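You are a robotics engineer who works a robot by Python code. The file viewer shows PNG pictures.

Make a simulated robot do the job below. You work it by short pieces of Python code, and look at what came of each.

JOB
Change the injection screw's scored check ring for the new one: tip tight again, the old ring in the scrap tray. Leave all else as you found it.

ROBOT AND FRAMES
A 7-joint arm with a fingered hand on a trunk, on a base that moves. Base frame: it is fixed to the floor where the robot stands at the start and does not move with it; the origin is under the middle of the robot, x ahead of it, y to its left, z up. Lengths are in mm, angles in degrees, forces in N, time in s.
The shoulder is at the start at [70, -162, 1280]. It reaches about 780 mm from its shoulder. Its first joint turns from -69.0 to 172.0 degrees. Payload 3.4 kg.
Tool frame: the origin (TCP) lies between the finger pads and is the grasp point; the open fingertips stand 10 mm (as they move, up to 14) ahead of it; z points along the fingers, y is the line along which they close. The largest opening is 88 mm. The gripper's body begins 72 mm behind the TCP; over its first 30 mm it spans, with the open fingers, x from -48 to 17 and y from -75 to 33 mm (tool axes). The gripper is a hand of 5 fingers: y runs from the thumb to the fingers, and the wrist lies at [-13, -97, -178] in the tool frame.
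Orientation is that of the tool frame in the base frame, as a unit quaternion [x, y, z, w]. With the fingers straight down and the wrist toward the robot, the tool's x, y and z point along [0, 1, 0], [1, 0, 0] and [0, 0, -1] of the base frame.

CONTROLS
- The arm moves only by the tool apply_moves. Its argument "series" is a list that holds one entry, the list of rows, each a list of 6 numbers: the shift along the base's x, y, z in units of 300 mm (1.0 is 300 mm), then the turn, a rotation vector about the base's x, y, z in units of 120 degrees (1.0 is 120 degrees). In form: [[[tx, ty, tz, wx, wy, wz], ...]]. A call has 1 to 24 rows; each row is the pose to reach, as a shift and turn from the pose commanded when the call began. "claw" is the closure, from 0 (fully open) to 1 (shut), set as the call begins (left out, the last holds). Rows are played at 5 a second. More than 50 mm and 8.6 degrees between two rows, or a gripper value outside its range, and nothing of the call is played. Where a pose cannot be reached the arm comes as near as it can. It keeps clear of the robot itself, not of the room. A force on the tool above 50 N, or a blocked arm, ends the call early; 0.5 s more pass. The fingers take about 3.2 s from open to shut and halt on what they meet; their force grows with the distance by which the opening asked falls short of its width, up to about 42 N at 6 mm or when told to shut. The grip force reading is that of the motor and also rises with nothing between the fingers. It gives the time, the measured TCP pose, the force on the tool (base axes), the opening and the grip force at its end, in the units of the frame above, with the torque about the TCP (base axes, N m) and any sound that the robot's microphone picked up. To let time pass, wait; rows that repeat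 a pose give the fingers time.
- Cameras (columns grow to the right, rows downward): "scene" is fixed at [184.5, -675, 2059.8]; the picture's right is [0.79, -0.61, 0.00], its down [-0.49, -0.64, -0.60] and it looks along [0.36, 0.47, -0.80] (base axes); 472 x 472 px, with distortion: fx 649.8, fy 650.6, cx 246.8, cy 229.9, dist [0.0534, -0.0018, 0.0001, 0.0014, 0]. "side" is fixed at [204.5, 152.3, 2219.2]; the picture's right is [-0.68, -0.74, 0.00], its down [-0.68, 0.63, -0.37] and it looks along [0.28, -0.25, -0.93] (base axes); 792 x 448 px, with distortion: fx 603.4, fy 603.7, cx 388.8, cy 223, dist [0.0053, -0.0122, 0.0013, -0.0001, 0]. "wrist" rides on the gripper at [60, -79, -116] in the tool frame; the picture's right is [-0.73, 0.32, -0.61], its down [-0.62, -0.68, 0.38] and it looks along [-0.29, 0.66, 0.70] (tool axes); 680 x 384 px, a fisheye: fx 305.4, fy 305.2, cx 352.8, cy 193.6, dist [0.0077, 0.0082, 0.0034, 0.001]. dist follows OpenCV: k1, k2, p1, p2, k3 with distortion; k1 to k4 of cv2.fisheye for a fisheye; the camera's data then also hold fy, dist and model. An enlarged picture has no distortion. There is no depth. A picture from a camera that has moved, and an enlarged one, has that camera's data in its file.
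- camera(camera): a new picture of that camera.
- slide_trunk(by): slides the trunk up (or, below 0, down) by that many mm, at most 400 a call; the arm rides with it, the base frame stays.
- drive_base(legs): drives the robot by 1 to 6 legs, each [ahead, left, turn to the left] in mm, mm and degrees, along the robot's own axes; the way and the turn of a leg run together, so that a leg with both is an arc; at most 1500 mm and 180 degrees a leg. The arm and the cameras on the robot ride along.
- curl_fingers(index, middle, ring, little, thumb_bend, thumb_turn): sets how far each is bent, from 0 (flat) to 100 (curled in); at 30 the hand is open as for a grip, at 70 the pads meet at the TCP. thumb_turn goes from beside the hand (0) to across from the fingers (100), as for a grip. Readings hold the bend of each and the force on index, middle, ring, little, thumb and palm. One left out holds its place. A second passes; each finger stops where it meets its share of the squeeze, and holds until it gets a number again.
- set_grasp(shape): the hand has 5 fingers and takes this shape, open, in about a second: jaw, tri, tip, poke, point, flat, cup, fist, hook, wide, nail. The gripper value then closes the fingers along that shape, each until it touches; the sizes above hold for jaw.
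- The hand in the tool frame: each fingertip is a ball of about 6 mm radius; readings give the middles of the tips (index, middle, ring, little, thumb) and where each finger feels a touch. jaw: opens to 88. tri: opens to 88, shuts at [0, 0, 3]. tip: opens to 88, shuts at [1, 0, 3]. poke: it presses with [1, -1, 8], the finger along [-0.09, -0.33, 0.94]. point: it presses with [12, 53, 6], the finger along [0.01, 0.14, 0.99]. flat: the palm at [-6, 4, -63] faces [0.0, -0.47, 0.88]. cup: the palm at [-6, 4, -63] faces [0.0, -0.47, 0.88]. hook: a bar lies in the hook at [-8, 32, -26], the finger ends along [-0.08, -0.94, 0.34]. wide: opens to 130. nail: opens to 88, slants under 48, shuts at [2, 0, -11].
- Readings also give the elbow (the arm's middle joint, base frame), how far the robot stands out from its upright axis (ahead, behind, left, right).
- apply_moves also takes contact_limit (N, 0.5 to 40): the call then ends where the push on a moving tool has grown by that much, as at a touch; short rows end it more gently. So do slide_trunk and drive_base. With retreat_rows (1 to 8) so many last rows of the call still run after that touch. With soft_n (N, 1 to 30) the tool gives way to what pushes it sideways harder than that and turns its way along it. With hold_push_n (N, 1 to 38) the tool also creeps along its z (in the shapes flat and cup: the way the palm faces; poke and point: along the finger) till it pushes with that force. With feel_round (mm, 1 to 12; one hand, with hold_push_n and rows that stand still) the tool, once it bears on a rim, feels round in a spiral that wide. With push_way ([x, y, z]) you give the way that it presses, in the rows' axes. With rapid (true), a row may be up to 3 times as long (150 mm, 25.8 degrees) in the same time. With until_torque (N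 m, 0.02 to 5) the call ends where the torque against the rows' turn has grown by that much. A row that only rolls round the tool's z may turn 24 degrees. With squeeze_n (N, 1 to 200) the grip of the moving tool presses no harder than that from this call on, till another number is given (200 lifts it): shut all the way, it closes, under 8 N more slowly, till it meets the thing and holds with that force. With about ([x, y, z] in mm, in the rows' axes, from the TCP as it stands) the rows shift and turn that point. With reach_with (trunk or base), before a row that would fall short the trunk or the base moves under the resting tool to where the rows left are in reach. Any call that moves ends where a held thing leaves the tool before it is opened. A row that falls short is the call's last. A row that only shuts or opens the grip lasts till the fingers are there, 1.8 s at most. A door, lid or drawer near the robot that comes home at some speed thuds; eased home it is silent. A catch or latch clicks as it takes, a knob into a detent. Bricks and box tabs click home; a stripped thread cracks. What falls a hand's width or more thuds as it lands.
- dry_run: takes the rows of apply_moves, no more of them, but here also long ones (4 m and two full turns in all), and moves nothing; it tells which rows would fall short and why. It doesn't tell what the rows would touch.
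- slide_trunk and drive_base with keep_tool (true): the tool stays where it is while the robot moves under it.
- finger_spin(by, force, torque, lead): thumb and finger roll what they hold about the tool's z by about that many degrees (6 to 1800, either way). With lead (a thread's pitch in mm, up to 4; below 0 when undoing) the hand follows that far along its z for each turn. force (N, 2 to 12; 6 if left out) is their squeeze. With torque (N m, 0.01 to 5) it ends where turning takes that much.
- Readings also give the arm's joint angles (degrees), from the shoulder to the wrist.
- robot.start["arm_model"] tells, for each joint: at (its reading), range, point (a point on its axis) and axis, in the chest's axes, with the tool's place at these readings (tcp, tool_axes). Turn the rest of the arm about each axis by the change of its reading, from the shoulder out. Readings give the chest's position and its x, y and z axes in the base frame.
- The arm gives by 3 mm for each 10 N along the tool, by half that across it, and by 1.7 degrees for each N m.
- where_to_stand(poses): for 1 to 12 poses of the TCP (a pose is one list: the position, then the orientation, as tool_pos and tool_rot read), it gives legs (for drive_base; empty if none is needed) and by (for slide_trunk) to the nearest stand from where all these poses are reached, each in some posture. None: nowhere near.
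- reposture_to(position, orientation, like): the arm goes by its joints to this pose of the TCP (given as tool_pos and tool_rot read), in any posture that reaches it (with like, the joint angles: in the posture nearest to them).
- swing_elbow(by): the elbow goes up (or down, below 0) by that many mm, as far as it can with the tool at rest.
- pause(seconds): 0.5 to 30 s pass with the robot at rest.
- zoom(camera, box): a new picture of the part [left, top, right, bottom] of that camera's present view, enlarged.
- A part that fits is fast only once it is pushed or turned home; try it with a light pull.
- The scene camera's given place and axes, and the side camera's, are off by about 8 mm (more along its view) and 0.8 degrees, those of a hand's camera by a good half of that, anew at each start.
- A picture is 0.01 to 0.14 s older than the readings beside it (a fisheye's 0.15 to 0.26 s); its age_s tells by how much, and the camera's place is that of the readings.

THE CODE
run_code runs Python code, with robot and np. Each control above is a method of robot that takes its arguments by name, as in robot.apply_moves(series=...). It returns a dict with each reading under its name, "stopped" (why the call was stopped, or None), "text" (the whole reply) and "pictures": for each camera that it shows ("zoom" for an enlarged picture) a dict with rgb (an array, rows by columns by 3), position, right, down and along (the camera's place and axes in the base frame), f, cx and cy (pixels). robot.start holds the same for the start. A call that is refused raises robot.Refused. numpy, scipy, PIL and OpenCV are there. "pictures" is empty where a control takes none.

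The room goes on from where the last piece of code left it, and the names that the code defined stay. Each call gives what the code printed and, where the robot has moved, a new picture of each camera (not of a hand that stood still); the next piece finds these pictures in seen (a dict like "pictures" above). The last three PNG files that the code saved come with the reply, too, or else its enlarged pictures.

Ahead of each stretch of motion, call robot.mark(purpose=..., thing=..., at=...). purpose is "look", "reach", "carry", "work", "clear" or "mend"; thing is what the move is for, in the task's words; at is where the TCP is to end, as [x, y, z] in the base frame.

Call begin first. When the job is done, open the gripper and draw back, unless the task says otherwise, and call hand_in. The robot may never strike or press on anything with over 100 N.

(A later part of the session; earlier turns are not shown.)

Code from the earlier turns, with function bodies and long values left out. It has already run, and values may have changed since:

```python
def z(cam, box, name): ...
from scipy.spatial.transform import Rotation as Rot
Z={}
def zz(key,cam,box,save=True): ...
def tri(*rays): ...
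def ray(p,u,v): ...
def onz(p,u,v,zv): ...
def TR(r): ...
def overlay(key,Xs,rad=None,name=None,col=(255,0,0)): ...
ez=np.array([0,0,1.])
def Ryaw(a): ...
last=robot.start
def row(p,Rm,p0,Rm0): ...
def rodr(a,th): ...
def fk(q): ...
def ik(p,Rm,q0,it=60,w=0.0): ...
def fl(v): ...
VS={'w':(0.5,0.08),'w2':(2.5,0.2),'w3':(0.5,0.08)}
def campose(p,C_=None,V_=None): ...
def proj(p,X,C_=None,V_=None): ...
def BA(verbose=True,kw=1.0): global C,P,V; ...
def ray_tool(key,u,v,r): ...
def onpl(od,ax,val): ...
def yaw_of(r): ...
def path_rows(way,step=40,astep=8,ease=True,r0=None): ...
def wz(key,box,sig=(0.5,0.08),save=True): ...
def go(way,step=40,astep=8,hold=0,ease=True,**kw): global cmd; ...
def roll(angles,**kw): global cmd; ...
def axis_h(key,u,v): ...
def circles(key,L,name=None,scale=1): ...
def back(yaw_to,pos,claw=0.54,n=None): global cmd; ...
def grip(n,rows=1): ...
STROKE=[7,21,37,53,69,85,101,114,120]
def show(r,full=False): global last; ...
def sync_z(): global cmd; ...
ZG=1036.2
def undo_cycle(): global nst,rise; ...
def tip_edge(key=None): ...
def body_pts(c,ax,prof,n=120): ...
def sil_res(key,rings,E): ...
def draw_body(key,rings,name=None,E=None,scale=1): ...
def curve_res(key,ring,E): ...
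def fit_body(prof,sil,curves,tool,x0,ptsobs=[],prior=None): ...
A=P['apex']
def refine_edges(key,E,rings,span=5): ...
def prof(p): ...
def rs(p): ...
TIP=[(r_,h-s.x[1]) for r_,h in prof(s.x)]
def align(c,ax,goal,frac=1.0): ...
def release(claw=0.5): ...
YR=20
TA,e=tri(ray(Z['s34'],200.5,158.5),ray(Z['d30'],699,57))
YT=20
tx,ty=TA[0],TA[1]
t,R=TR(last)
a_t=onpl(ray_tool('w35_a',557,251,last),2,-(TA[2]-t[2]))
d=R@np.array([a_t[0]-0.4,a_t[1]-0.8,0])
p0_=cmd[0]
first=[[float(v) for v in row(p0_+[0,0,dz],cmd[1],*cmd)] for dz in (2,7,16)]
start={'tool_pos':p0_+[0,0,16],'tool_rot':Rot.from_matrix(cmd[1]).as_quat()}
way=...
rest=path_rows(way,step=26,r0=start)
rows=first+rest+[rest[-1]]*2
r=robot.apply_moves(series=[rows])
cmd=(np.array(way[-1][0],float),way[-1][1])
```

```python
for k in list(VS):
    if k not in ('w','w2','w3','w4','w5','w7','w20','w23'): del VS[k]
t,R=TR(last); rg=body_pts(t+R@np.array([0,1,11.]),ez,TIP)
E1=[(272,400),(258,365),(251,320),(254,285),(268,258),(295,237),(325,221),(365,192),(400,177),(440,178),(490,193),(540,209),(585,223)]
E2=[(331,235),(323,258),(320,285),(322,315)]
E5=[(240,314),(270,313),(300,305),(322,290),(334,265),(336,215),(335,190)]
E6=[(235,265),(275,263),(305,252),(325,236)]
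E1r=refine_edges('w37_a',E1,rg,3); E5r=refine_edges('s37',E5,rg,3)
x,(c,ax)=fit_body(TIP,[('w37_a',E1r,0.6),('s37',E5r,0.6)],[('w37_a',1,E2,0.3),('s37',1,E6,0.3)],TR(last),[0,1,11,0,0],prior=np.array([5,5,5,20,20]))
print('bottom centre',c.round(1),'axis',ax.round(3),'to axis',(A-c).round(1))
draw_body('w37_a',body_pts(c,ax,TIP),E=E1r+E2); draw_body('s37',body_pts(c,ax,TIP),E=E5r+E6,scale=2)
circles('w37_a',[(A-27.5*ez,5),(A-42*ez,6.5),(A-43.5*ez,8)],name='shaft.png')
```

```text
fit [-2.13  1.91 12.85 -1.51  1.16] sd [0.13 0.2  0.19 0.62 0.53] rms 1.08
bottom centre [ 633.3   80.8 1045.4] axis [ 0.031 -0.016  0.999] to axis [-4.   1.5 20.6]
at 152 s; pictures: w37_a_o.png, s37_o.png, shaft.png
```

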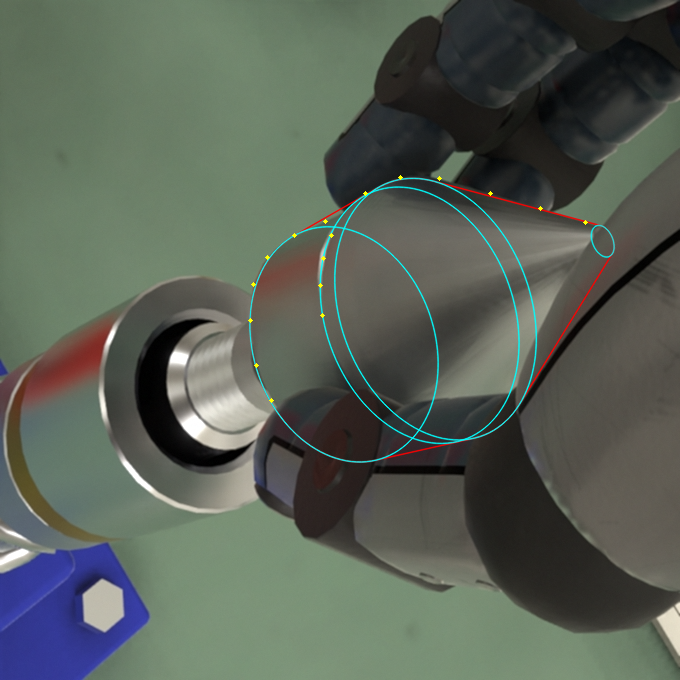

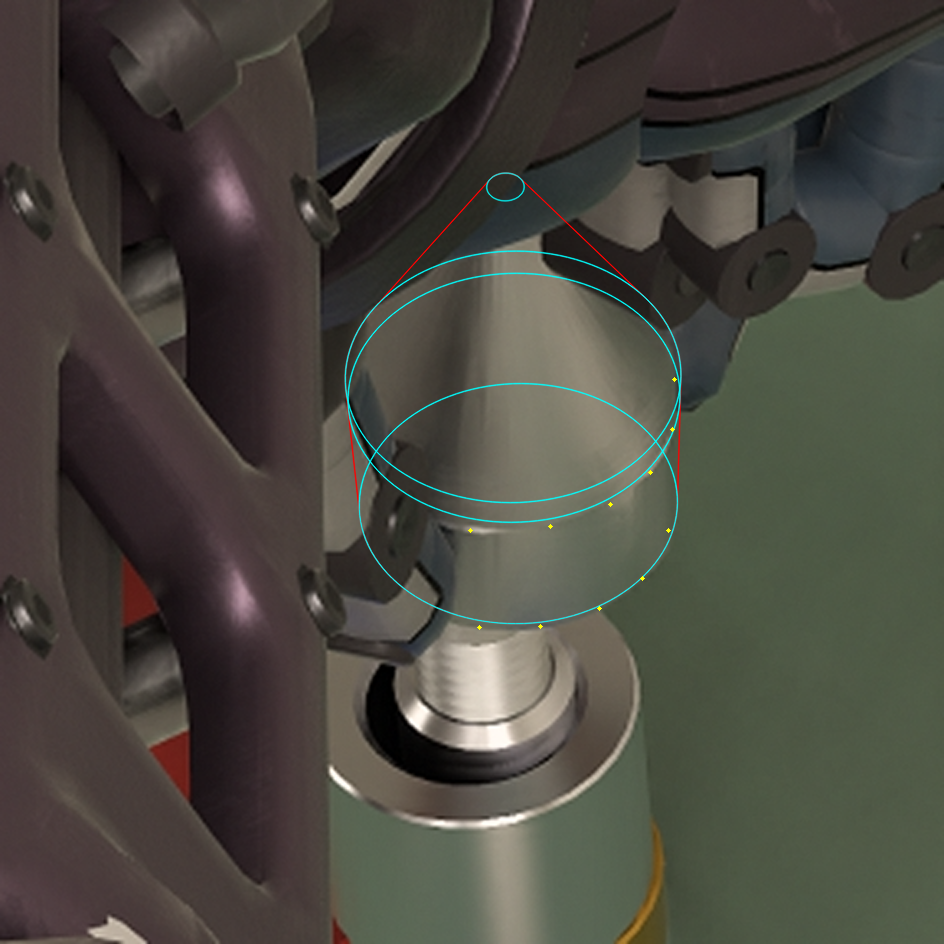

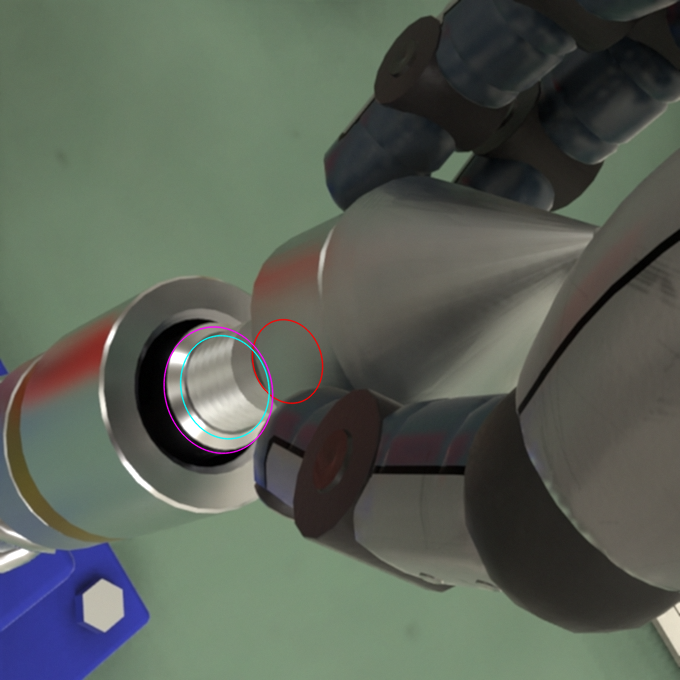

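```python
p1_,R1_=align(c,ax,c+[-3.1,1.4,-3.5],0.6)
r=go([(p1_,R1_)],step=2.5,ease=False,hold=1,contact_limit=3)
wz('w38_a',[270,185,410,325],save=False); zz('s38','scene',[175,165,215,205],False)
cg=np.array([A[0],A[1],c[2]-3.5])
draw_body('w38_a',body_pts(cg,ez,TIP)); draw_body('s38',body_pts(cg,ez,TIP),scale=2)
circles('w38_a',[(A-42*ez,6.5),(A-43.5*ez,8)],name='shaft.png')
```

```text
t=152.8 stop=None pos=[626.9, 82.3, 1054.9] yaw=24.9 tilt=[ 0.8 -0.4] F=[0.4, 1.1, -0.8] T=[-0.01, 0.0, -0.02] w=22.4 gf=10.0 touch: [[4.8, 12.4, 2.7], [-6.4, 14.0, 2.8], -, -, [-1.3, -14.3, 2.1]]
at 153 s; pictures: scene, wrist, side, w38_a_o.png, s38_o.png, shaft.png
```

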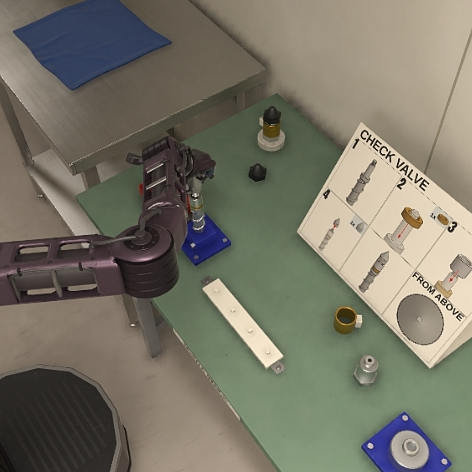

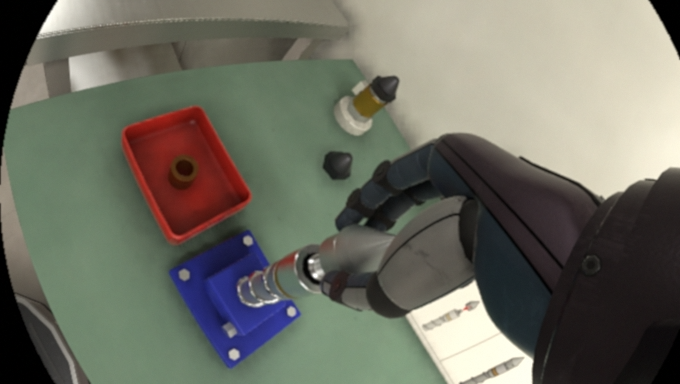

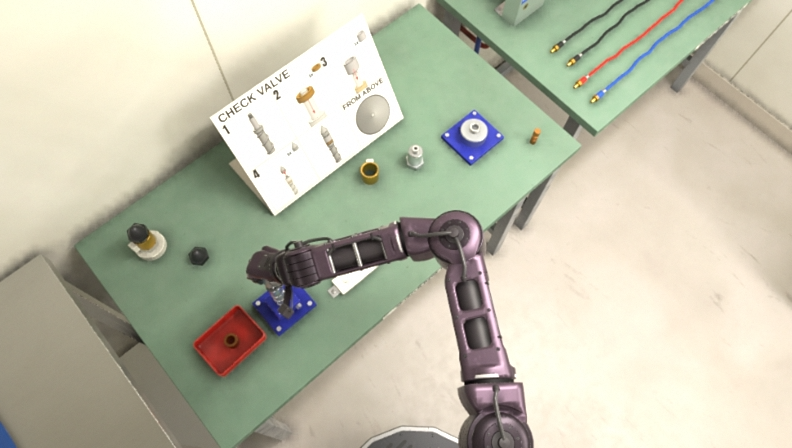

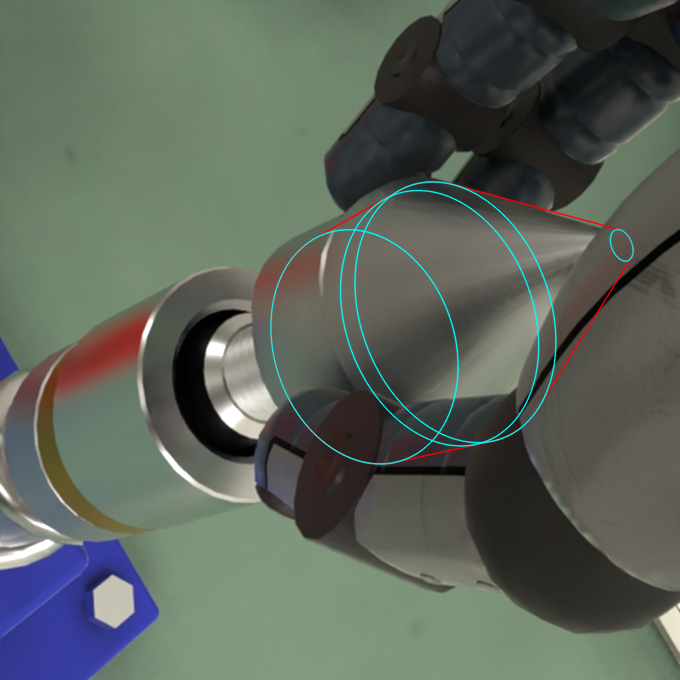

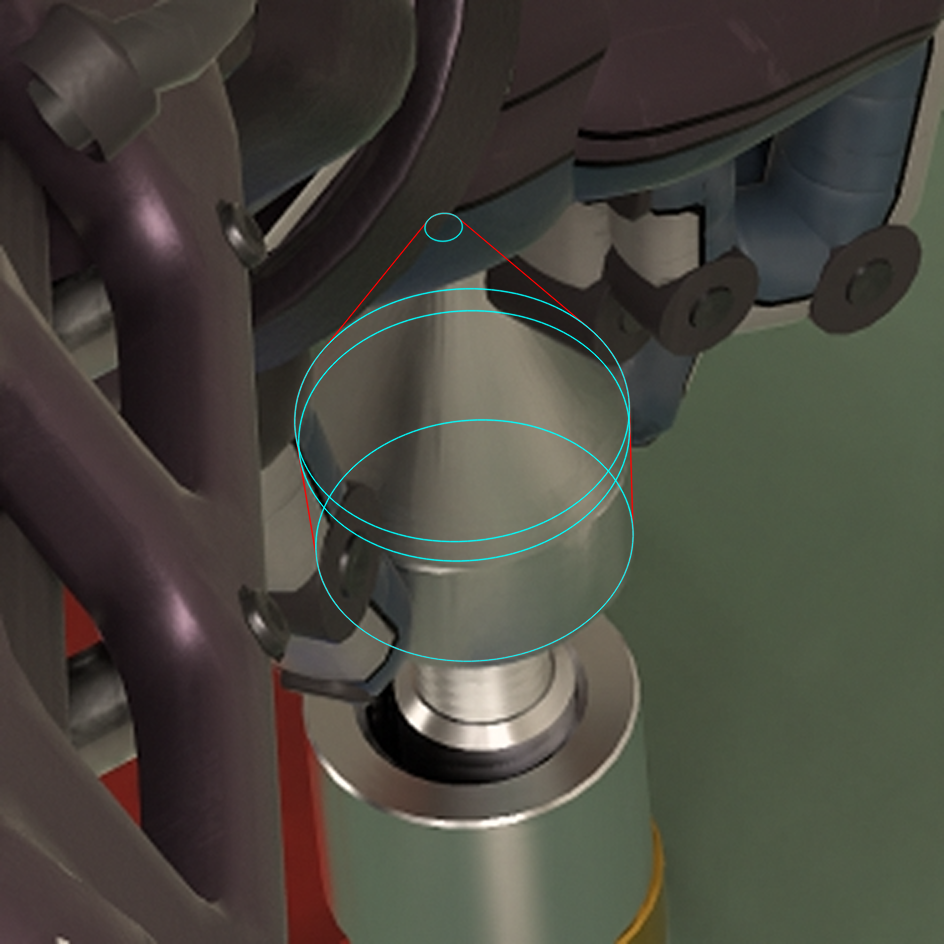

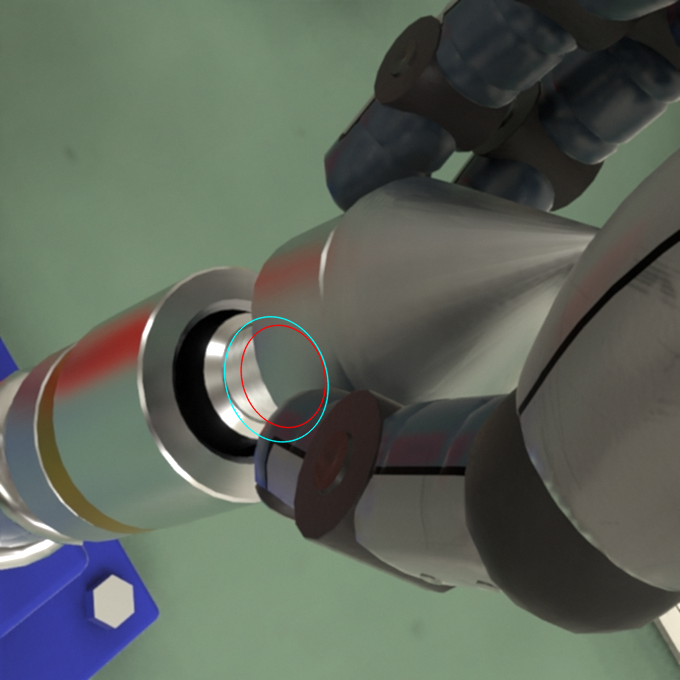

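```python
p0_,R0_=cmd
r=go([(p0_+[0,0,-12.5],R0_)],step=1.6,ease=False,contact_limit=3.5)
if r['stopped']: cmd=(np.array([p0_[0],p0_[1],r['tool_pos'][2]]),R0_)
wz('w39_a',[270,185,410,325]); zz('s39','scene',[175,165,215,205],False)
draw_body('s39',body_pts(A+[0,0,-41.2+7],ez,TIP),scale=2)
```

```text
t=154.8 stop=stopped in row 7: the force on the tool changed by as much as was asked; the commanded pose now lies on the row's line, as far along as the tool got pos=[626.5, 84.0, 1044.0] yaw=24.9 tilt=[ 0.9 -0.6] F=[1.5, -1.0, -2.9] T=[-0.01, 0.0, -0.02] w=22.5 gf=10.0 touch: [[4.4, 12.1, 3.4], [-5.9, 14.0, 3.7], -, -, [-1.8, -14.1, 2.1]] | stopped in row 7: the force on the tool changed by as much as was asked; the commanded pose now lies on the row's line, as far along as the tool got
!! stopped; cmd resynced
at 155 s; pictures: scene, wrist, side, w39_a.png, s39_o.png
```

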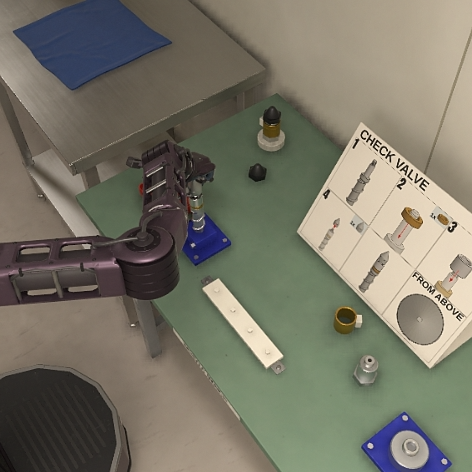

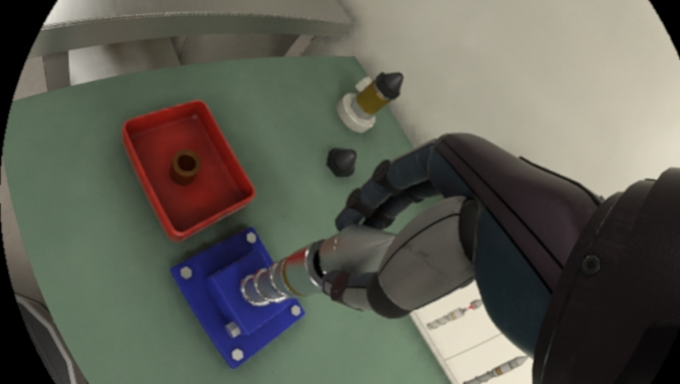

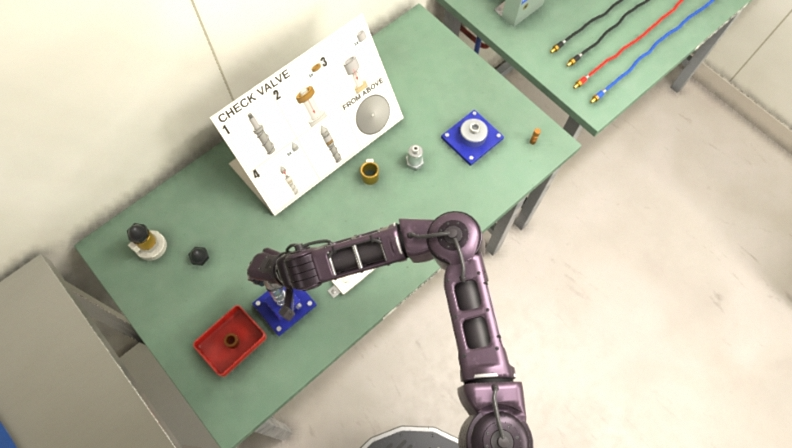

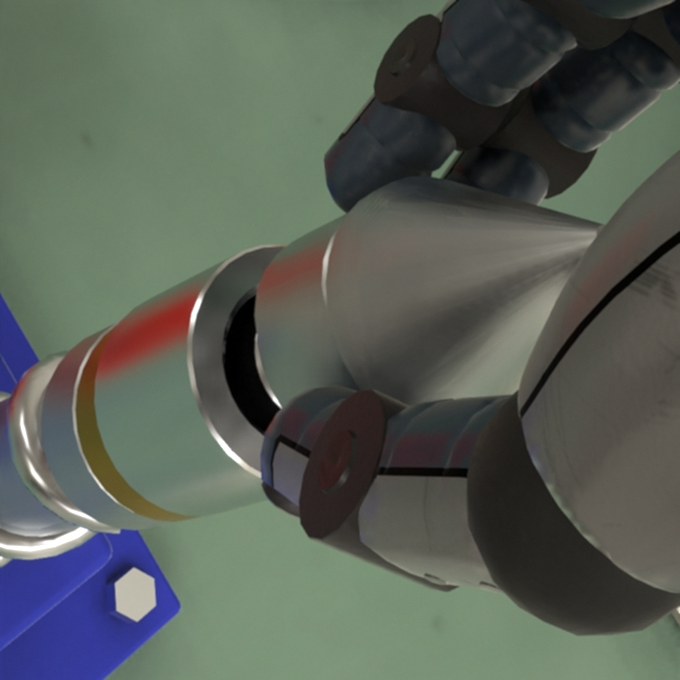

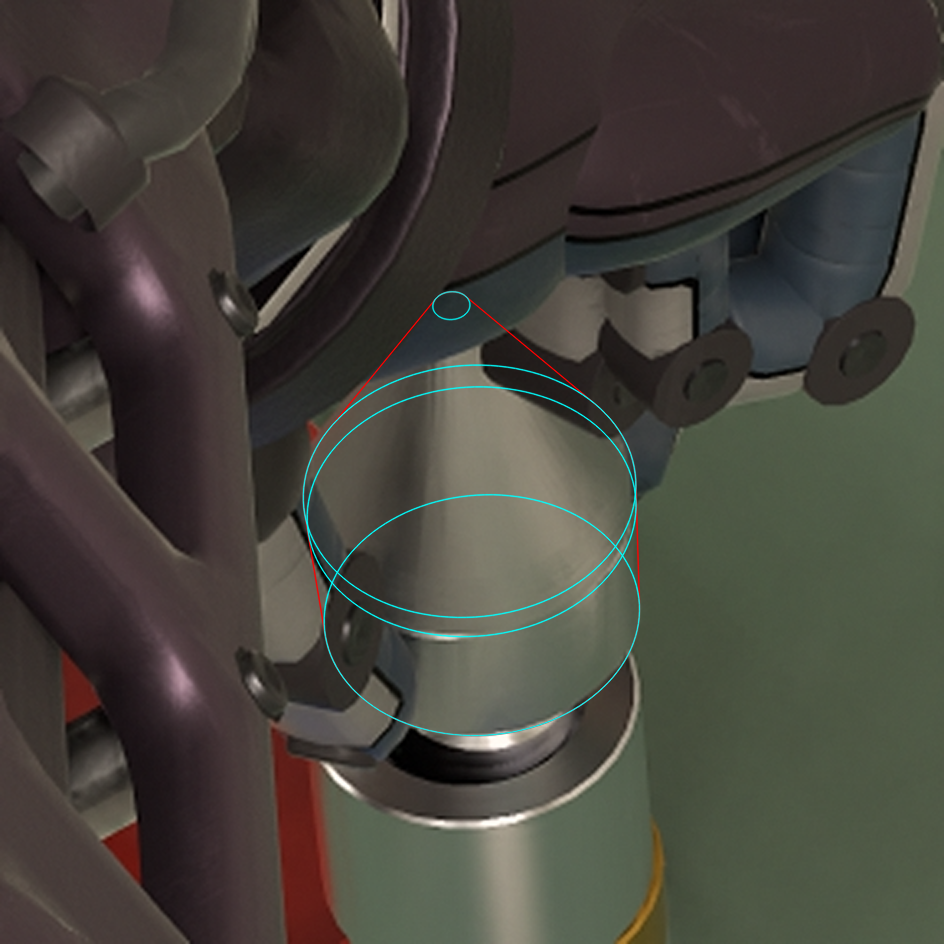

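```python
robot.mark(purpose='work',thing='screw tip',at=[629,82,1036])
p0_,R0_=cmd; offb=np.array([2.3,-1.0,0]); rows=[]
angs=[-5,-13,-21,-29,-37,-45,-50]
for i,a in enumerate(angs):
    Rz=rodr(ez,np.radians(a)); pp=p0_+offb-Rz@offb+np.array([0.6,-0.4,0])*min(1,(i+1)/2)
    rows.append([float(v) for v in row(pp,Rz@R0_,p0_,R0_)])
r=robot.apply_moves(series=[rows],hold_push_n=4,until_torque=0.3); show(r)
cmd=(pp,Rz@R0_) if not r['stopped'] else TR(r)
print(cmd[0])
wz('w40_a',[270,185,410,325]); zz('s40','scene',[175,170,215,210],False)
draw_body('s40',body_pts(A+[0,0,-41.2+7],ez,TIP),scale=2)
```

```text
t=156.6 stop=None pos=[629.9, 83.6, 1042.9] yaw=-25.0 tilt=[ 0.4 -1. ] F=[1.7, -0.4, 3.2] T=[0.01, -0.01, 0.07] w=22.7 gf=10.2 touch: [[5.2, 12.4, 2.1], [-7.5, 14.6, 2.5], -, -, [-2.3, -14.8, 1.6]]
[ 627.85346953   83.72829639 1044.        ]
at 157 s; pictures: scene, wrist, side, w40_a.png, s40_o.png
```

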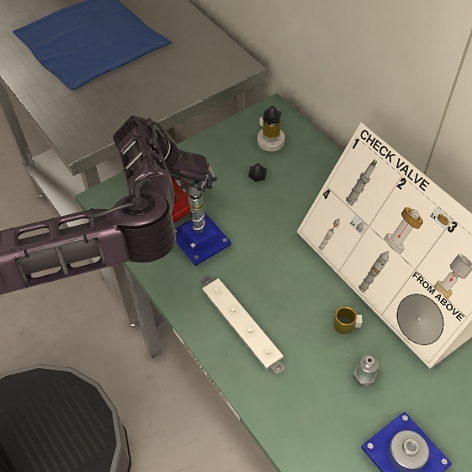

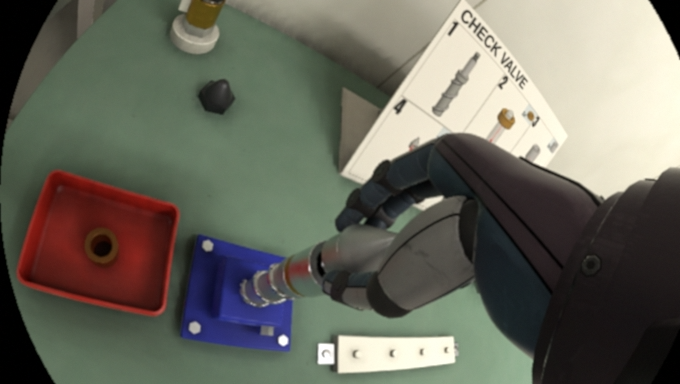

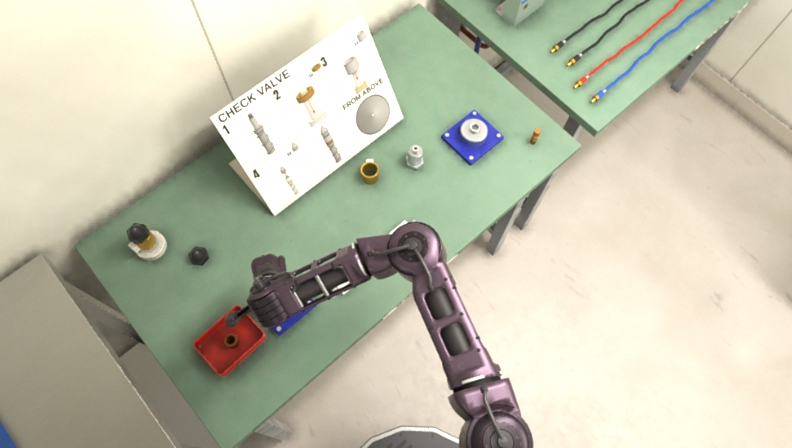

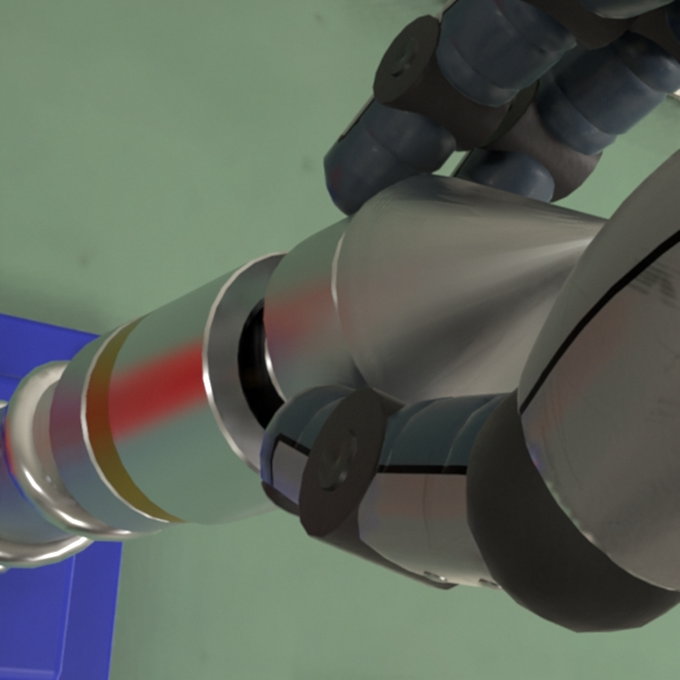

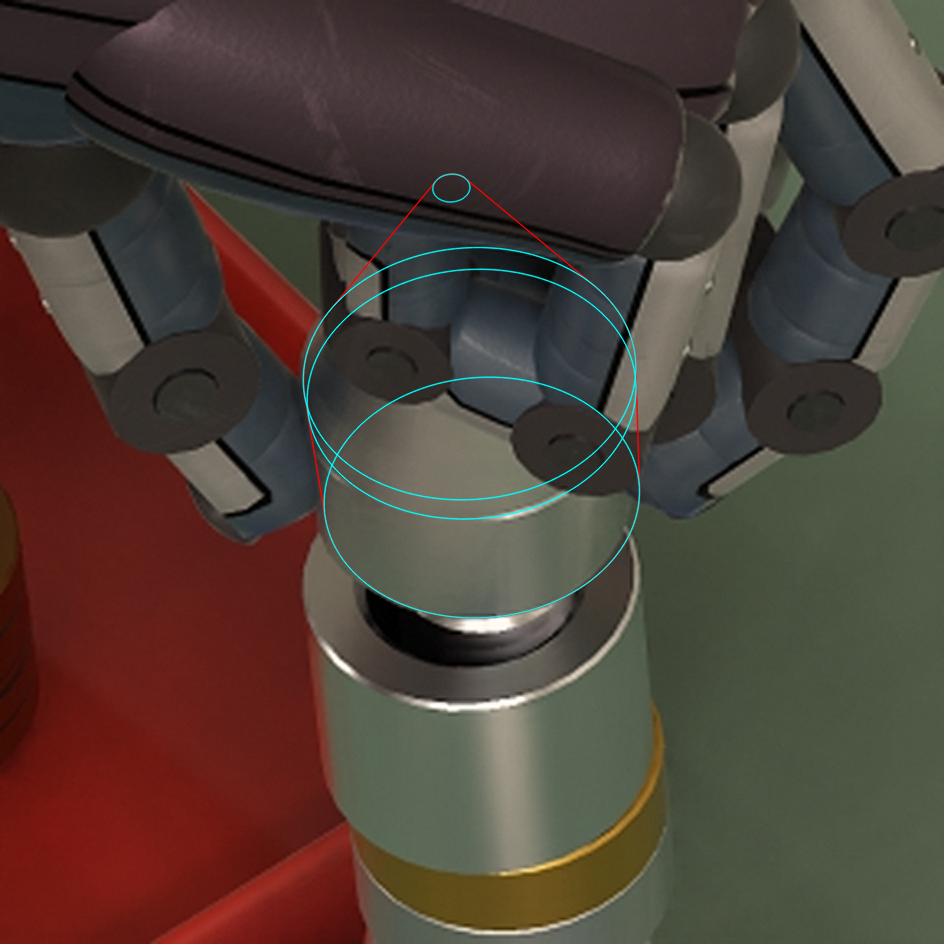

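```python
AXY=np.array([626.7,80.9]); left=6.8; turned=50
def do_cycle(claw=0.57,sq=10,tq=0.2):
    global left,turned,cmd
    sync_z()
    r=back(95,[*AXY,ZG+left],claw=claw)
    if r['stopped']: return 'stop'
    r=grip(sq)
    if r['stopped'] or r['grip_force']<3: return 'grip?'
    keep=cmd[0].copy()
    r=roll([-a for a in STROKE],hold_push_n=2.5,until_torque=tq)
    dn=95-yaw_of(r); turned+=dn; left-=dn/120*0.57
    print('== turned',round(turned),'left',round(left,2))
    if r['stopped']:
        cmd=(np.array([keep[0],keep[1],r['tool_pos'][2]]),Ryaw(yaw_of(r))); return 'torque'
for i in range(3):
    s=do_cycle(0.5 if i==0 else 0.57)
    if s: print(s); break
wz('w41_a',[270,185,410,325]); zz('s41','scene',[175,170,215,210],False)
draw_body('s41',body_pts(A+[0,0,-41.2+left],ez,TIP),scale=2)
```

```text
t=160.2 stop=None pos=[627.2, 82.1, 1041.9] yaw=95.2 tilt=[0.1 0.2] F=[0.0, 0.3, 0.4] T=[-0.04, -0.02, -0.03] w=44.4 gf=0.1 
t=162.1 stop=None pos=[627.4, 82.0, 1041.6] yaw=95.0 tilt=[-0.   0.1] F=[-0.6, 0.3, -0.1] T=[-0.02, -0.02, 0.01] w=22.4 gf=7.2 mean force: [-0.08, -0.06, 0.0] | touch: [[6.0, 12.3, 2.6], [-6.0, 12.8, 3.1], -, -, [-1.1, -14.4, 2.6]]
t=164.4 stop=None pos=[628.9, 82.6, 1040.5] yaw=-24.8 tilt=[0.5 0.3] F=[3.5, 2.0, 3.5] T=[-0.05, 0.0, 0.03] w=23.1 gf=9.5 touch: [[6.2, 12.3, 3.4], [-6.9, 13.4, 3.0], -, -, [-1.5, -14.0, 1.6]]
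== turned 170 left 6.23
t=167.9 stop=None pos=[626.8, 82.2, 1040.9] yaw=95.0 tilt=[-0.   0.2] F=[-0.8, 0.3, -0.5] T=[0.03, 0.02, 0.05] w=37.5 gf=0.0 
t=169.4 stop=None pos=[627.0, 82.6, 1040.5] yaw=94.9 tilt=[-0.   0.1] F=[0.0, 1.2, 0.0] T=[0.01, 0.02, 0.02] w=20.9 gf=7.6 mean force: [-0.14, 0.15, 0.04] | touch: [[5.2, 9.8, 3.1], [-6.4, 10.9, 3.3], -, -, [0.2, -15.7, 1.9]]
t=171.6 stop=None pos=[629.3, 81.6, 1039.6] yaw=-24.9 tilt=[0.5 0.5] F=[5.5, -1.5, 2.3] T=[-0.02, -0.07, 0.04] w=20.2 gf=10.1 touch: [[5.5, 11.8, 3.1], [-5.9, 13.3, 4.2], -, -, [-0.2, -14.5, 1.7]]
== turned 290 left 5.66
t=175.3 stop=None pos=[626.7, 83.7, 1042.0] yaw=95.0 tilt=[0.2 0.5] F=[0.0, -0.1, -0.1] T=[-0.03, 0.0, -0.03] w=38.0 gf=0.0 
t=177.0 stop=None pos=[625.3, 84.0, 1040.2] yaw=94.9 tilt=[-0.2  0.1] F=[0.0, 1.2, -0.7] T=[0.02, 0.02, -0.01] w=21.3 gf=7.1 mean force: [-0.27, 0.48, 0.21] | touch: [[6.0, 8.7, 2.8], [-5.8, 10.1, 2.4], -, -, [-0.3, -17.0, 2.3]]
t=179.1 stop=None pos=[628.7, 82.6, 1039.6] yaw=-25.1 tilt=[0.4 0.1] F=[6.3, -1.9, 1.5] T=[-0.02, -0.07, 0.02] w=20.0 gf=10.1 touch: [[6.7, 10.7, 3.7], [-7.5, 12.6, 4.5], -, -, [0.4, -15.1, 3.2]]
== turned 410 left 5.09
at 179 s; pictures: scene, wrist, side, w41_a.png, s41_o.png
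```

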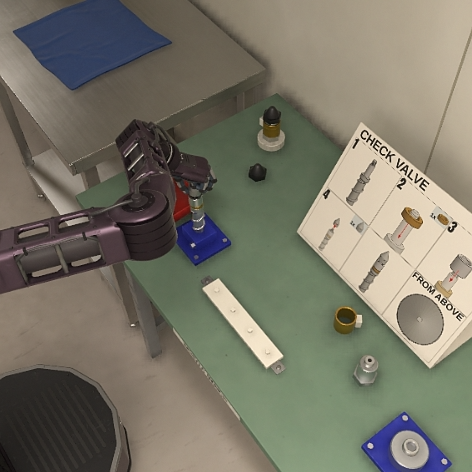

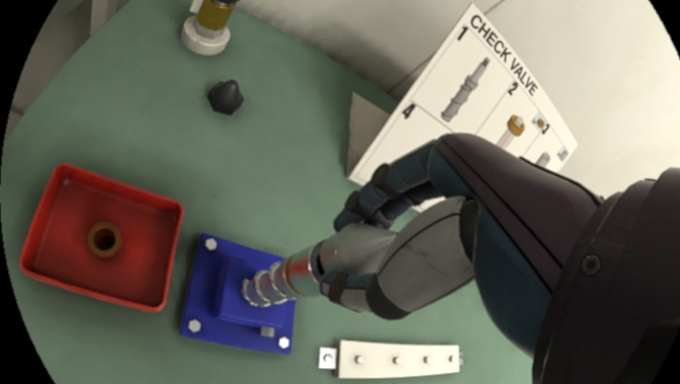

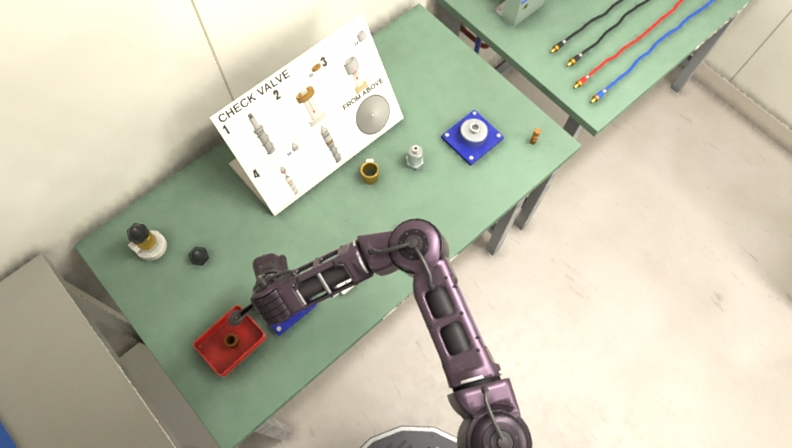

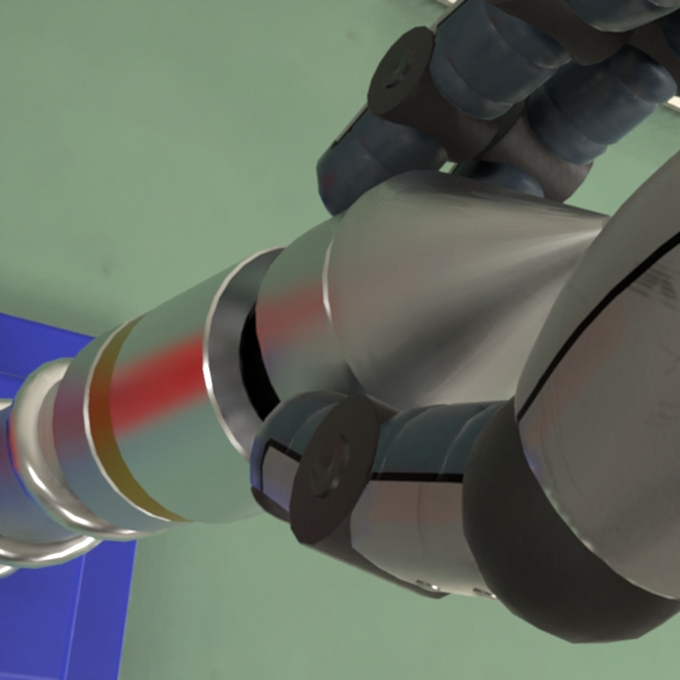

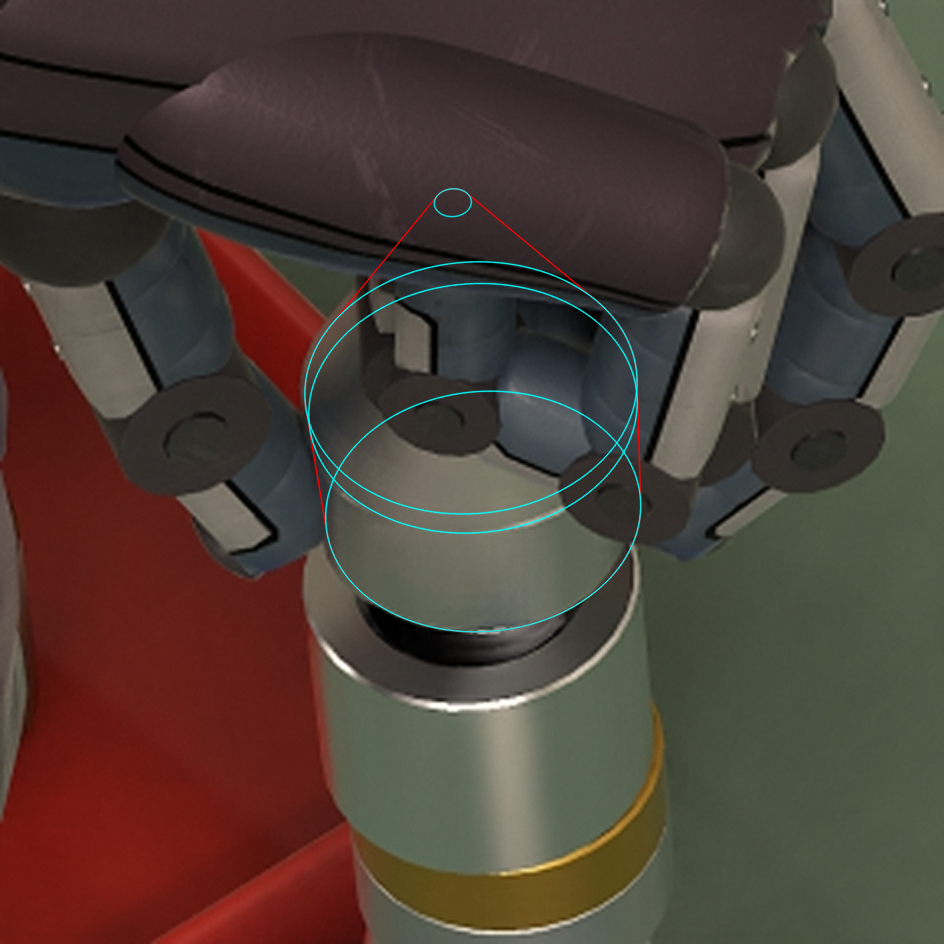

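```python
TRUE=np.array([627.9,81.2]); corr=np.array([1.9,-2.6,0.5]); ZG=1036.8
import re,ast
def touches(r):
    m=re.search(r'touch: (.*)',r['text']); 
    return ast.literal_eval(m.group(1).replace(' -,',' None,').replace('[-,','[None,').replace(' -]',' None]')) if m else None
def do_cycle(claw=0.57,sq=10,tq=0.2,stroke=STROKE,push=2.5):
    global left,turned,cmd,corr
    sync_z(); cmd=(cmd[0]-[corr[0],corr[1],0],cmd[1])
    r=back(95,[*AXY,ZG+left],claw=claw); m1=np.array(r['tool_pos'])
    if r['stopped']: return 'stop'
    r=grip(sq); m=(m1+r['tool_pos'])/2
    if r['stopped'] or r['grip_force']<3: return 'grip?'
    tch=touches(r); e=TRUE-m[:2]
    if tch and tch[0] and tch[1] and tch[4]: e[1]=0.3*e[1]+0.7*(((tch[0][1]+tch[1][1])/2-13.0)+(tch[4][1]+14.2))/2
    corr=np.clip(0.6*e,-1.5,1.5)
    keep=cmd[0].copy()
    r=roll([-a for a in stroke],hold_push_n=push,until_torque=tq)
    dn=95-yaw_of(r); turned+=dn; left-=dn/120*0.57
    print('== turned',round(turned),'left',round(left,2),'corr',corr.round(1))
    if r['stopped']:
        cmd=(np.array([keep[0],keep[1],r['tool_pos'][2]]),Ryaw(yaw_of(r))); return 'torque'
for i in range(5):
    s=do_cycle()
    if s: print(s); break
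wz('w42_a',[270,185,410,325]); zz('s42','scene',[175,170,215,210],False)
draw_body('s42',body_pts(A+[0,0,-41.2+left],ez,TIP),scale=2)
```

```text
t=183.3 stop=None pos=[627.4, 81.3, 1040.0] yaw=95.0 tilt=[0.1 0.3] F=[-0.1, -0.1, -0.2] T=[0.0, 0.05, 0.02] w=37.0 gf=0.1 
t=184.6 stop=None pos=[627.7, 81.5, 1039.7] yaw=94.9 tilt=[0.1 0.2] F=[-1.0, 0.6, 0.0] T=[0.0, 0.03, 0.01] w=22.1 gf=9.9 mean force: [-0.7, 0.62, 0.01] | touch: [[6.6, 11.7, 4.6], [-7.1, 13.6, 3.0], -, -, [0.2, -14.4, 2.0]]
t=186.8 stop=None pos=[629.1, 79.5, 1040.4] yaw=-25.0 tilt=[0.1 0.3] F=[2.0, 2.6, 3.2] T=[0.01, -0.05, 0.06] w=20.1 gf=9.7 touch: [[6.3, 12.9, 3.4], [-5.0, 12.9, 3.0], -, -, [1.8, -13.7, 2.3]]
== turned 530 left 4.52 corr [ 0.2 -0.2]
t=189.8 stop=None pos=[627.1, 80.8, 1039.4] yaw=95.0 tilt=[0.1 0.1] F=[-0.2, -0.2, 0.2] T=[0.0, -0.01, -0.04] w=38.0 gf=0.0 
t=191.3 stop=None pos=[627.4, 80.7, 1039.4] yaw=95.0 tilt=[-0.   0.1] F=[-0.3, 0.6, 0.6] T=[-0.02, -0.06, 0.04] w=23.1 gf=9.9 mean force: [-0.43, 0.41, 0.21] | touch: [[6.1, 13.4, 2.9], [-5.8, 13.3, 3.2], -, -, [0.2, -13.3, 2.1]]
t=193.5 stop=None pos=[627.4, 81.9, 1037.5] yaw=-24.9 tilt=[ 0.2 -0. ] F=[1.0, 2.5, 2.1] T=[-0.01, 0.03, 0.0] w=22.3 gf=9.9 touch: [[6.0, 13.4, 3.0], [-5.9, 14.4, 3.4], -, -, [-0.2, -13.2, 1.8]]
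== turned 650 left 3.95 corr [0.4 0.3]
t=196.4 stop=None pos=[627.7, 81.3, 1040.4] yaw=95.0 tilt=[-0.   0.2] F=[0.6, 0.0, 0.6] T=[0.0, -0.04, 0.01] w=38.2 gf=0.1 
t=198.1 stop=None pos=[627.3, 81.5, 1039.6] yaw=95.0 tilt=[-0.1  0.2] F=[0.5, 0.0, -0.2] T=[0.02, -0.02, -0.01] w=21.6 gf=7.7 mean force: [0.04, 0.34, 0.31] | touch: [[4.6, 12.6, 3.6], [-5.1, 11.9, 3.6], -, -, [0.3, -15.6, 1.2]]
t=200.3 stop=None pos=[629.2, 81.6, 1036.4] yaw=-24.7 tilt=[0.4 0.1] F=[1.9, -1.0, 2.1] T=[-0.02, 0.02, 0.02] w=22.6 gf=10.0 touch: [[6.0, 12.3, 3.1], [-5.3, 13.8, 2.8], -, -, [1.0, -13.1, 2.3]]
== turned 769 left 3.38 corr [ 0.2 -0.5]
t=203.2 stop=None pos=[625.9, 82.7, 1040.5] yaw=95.2 tilt=[-0.2  0.4] F=[0.4, -0.1, -0.3] T=[-0.01, 0.0, -0.01] w=39.0 gf=0.1 
t=204.9 stop=None pos=[626.2, 82.8, 1041.2] yaw=94.9 tilt=[-0.2  0.3] F=[-0.8, -0.1, 0.2] T=[0.01, -0.07, 0.0] w=22.6 gf=8.1 mean force: [-0.03, 0.12, 0.12] | touch: [[5.1, 11.5, 2.9], [-5.9, 13.1, 3.1], -, -, [0.3, -14.9, 2.1]]
t=207.2 stop=None pos=[629.5, 82.2, 1040.3] yaw=-25.0 tilt=[0.4 0.1] F=[1.5, -0.6, 2.7] T=[0.01, 0.0, -0.01] w=21.1 gf=9.7 touch: [[5.5, 12.7, 2.5], [-5.5, 12.5, 3.7], -, -, [-0.5, -14.2, 3.1]]
== turned 889 left 2.81 corr [ 1.1 -0.6]
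t=210.5 stop=None pos=[628.9, 81.2, 1038.3] yaw=95.2 tilt=[0.1 0.5] F=[0.2, -0.3, -1.1] T=[0.01, -0.01, 0.0] w=37.2 gf=0.2 
t=212.0 stop=None pos=[629.0, 81.2, 1037.9] yaw=95.0 tilt=[0.1 0.2] F=[0.6, 1.2, -1.3] T=[0.04, 0.0, 0.04] w=21.5 gf=7.8 mean force: [-0.25, 0.44, 0.24] | touch: [[6.5, 13.1, 3.1], [-6.4, 13.0, 3.4], -, -, [0.0, -14.7, 3.6]]
t=214.2 stop=None pos=[627.6, 80.7, 1037.3] yaw=-25.2 tilt=[0.2 0.1] F=[0.8, -0.4, 3.4] T=[0.02, 0.03, 0.05] w=20.2 gf=9.7 touch: [[6.1, 12.5, 4.6], [-6.6, 12.1, 3.1], -, -, [-0.1, -14.0, 1.6]]
== turned 1010 left 2.24 corr [-0.6 -0.1]
at 214 s; pictures: scene, wrist, side, w42_a.png, s42_o.png
```

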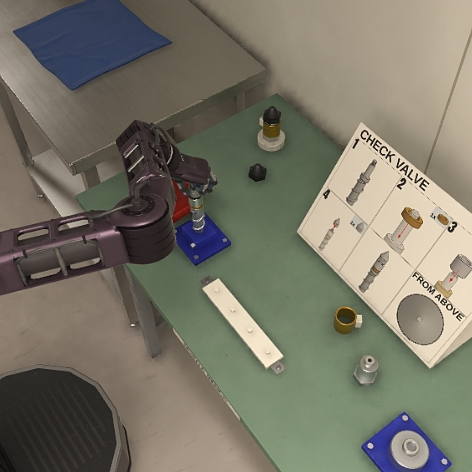

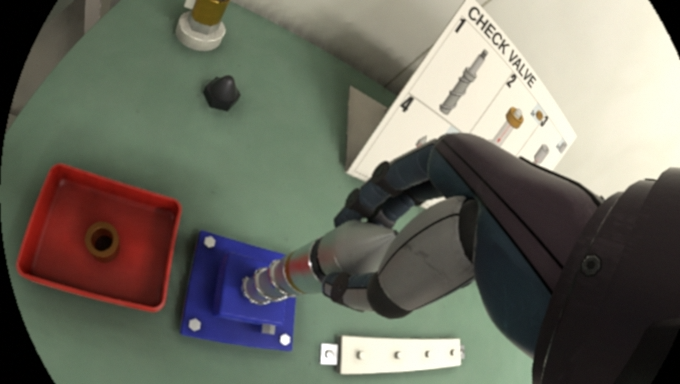

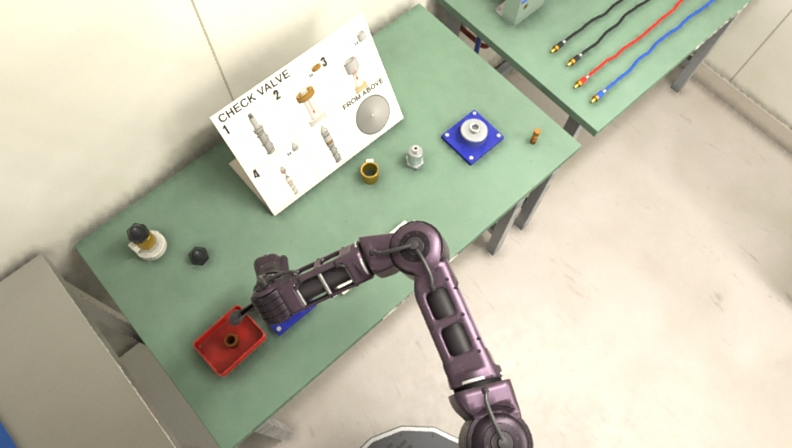

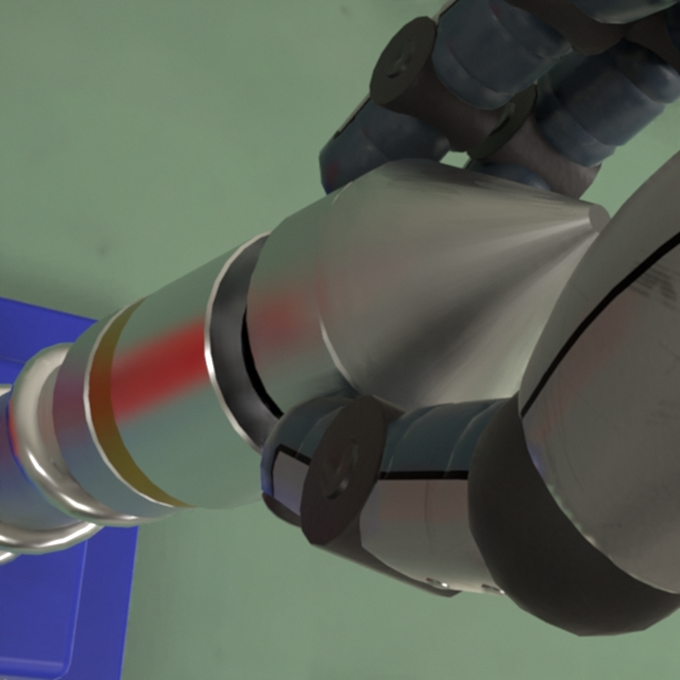

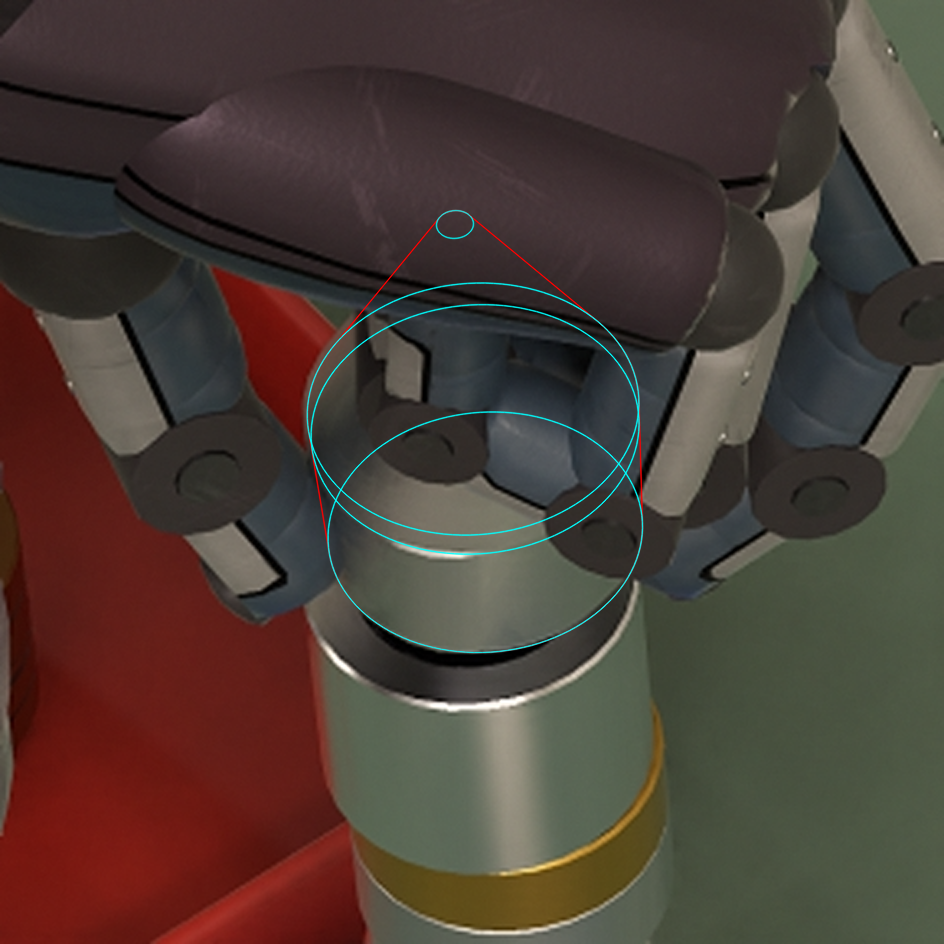

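```python
for i in range(3):
    s=do_cycle(tq=0.16)
    if s: print(s); break
wz('w43_a',[270,185,410,325]); zz('s43','scene',[175,170,215,210],False)
draw_body('s43',body_pts(A+[0,0,-41.2+left],ez,TIP),scale=2)
```

```text
t=217.2 stop=None pos=[628.2, 81.7, 1038.6] yaw=94.8 tilt=[-0.2  0.2] F=[0.3, 0.0, -0.1] T=[0.01, -0.03, -0.01] w=37.3 gf=0.0 
t=218.7 stop=None pos=[628.4, 81.7, 1038.4] yaw=94.9 tilt=[-0.2  0.1] F=[-0.2, 0.8, -0.4] T=[-0.02, 0.01, 0.01] w=19.4 gf=8.7 mean force: [-0.37, 0.18, 0.11] | touch: [[5.7, 12.0, 4.5], [-6.4, 11.8, 2.8], -, -, [0.7, -13.7, 2.8]]
t=221.1 stop=None pos=[628.7, 81.3, 1036.1] yaw=-25.2 tilt=[0.1 0.2] F=[1.2, -0.8, 1.9] T=[-0.02, -0.05, -0.01] w=20.3 gf=9.4 touch: [[5.7, 13.1, 4.0], [-5.9, 12.4, 3.4], -, -, [-0.3, -13.9, 2.8]]
== turned 1130 left 1.67 corr [-0.2 -0.2]
t=224.6 stop=None pos=[627.9, 79.7, 1037.5] yaw=94.7 tilt=[-0.1  0.2] F=[0.6, -0.3, -0.1] T=[0.0, 0.0, 0.0] w=38.4 gf=0.1 
t=226.7 stop=None pos=[627.5, 80.7, 1037.9] yaw=94.6 tilt=[-0.2  0.1] F=[0.6, -0.9, -0.4] T=[-0.04, -0.04, 0.01] w=21.8 gf=9.7 mean force: [0.03, -0.02, 0.18] | touch: [[5.5, 12.2, 2.8], [-5.5, 12.8, 2.5], -, -, [0.0, -14.6, 1.7]]
t=229.0 stop=None pos=[627.8, 80.9, 1035.4] yaw=-24.9 tilt=[0.2 0.1] F=[1.8, -1.5, 2.8] T=[-0.02, -0.03, 0.05] w=23.3 gf=9.9 touch: [[6.4, 12.7, 3.3], [-5.4, 12.8, 2.8], -, -, [1.0, -12.9, 2.2]]
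== turned 1250 left 1.1 corr [ 0.1 -0. ]
t=232.6 stop=None pos=[627.9, 82.3, 1036.8] yaw=94.9 tilt=[0.2 0. ] F=[-0.1, 0.4, -0.1] T=[-0.01, -0.01, 0.01] w=37.6 gf=0.0 
t=234.1 stop=None pos=[628.2, 82.3, 1036.6] yaw=94.9 tilt=[0.2 0. ] F=[-0.7, 0.4, 0.2] T=[-0.01, 0.04, -0.01] w=21.8 gf=10.0 mean force: [-0.2, 0.12, 0.09] | touch: [[5.0, 10.6, 3.2], [-5.9, 12.0, 2.4], -, -, [0.3, -14.3, 2.7]]
t=236.3 stop=None pos=[628.6, 82.0, 1034.7] yaw=-25.0 tilt=[0.3 0.2] F=[2.3, -2.4, 3.4] T=[0.03, -0.04, 0.06] w=22.0 gf=10.2 touch: [[5.0, 11.6, 3.5], [-6.4, 12.6, 2.8], -, -, [-0.2, -15.2, 2.0]]
== turned 1370 left 0.53 corr [-0.1 -0.6]
at 236 s; pictures: scene, wrist, side, w43_a.png, s43_o.png
```

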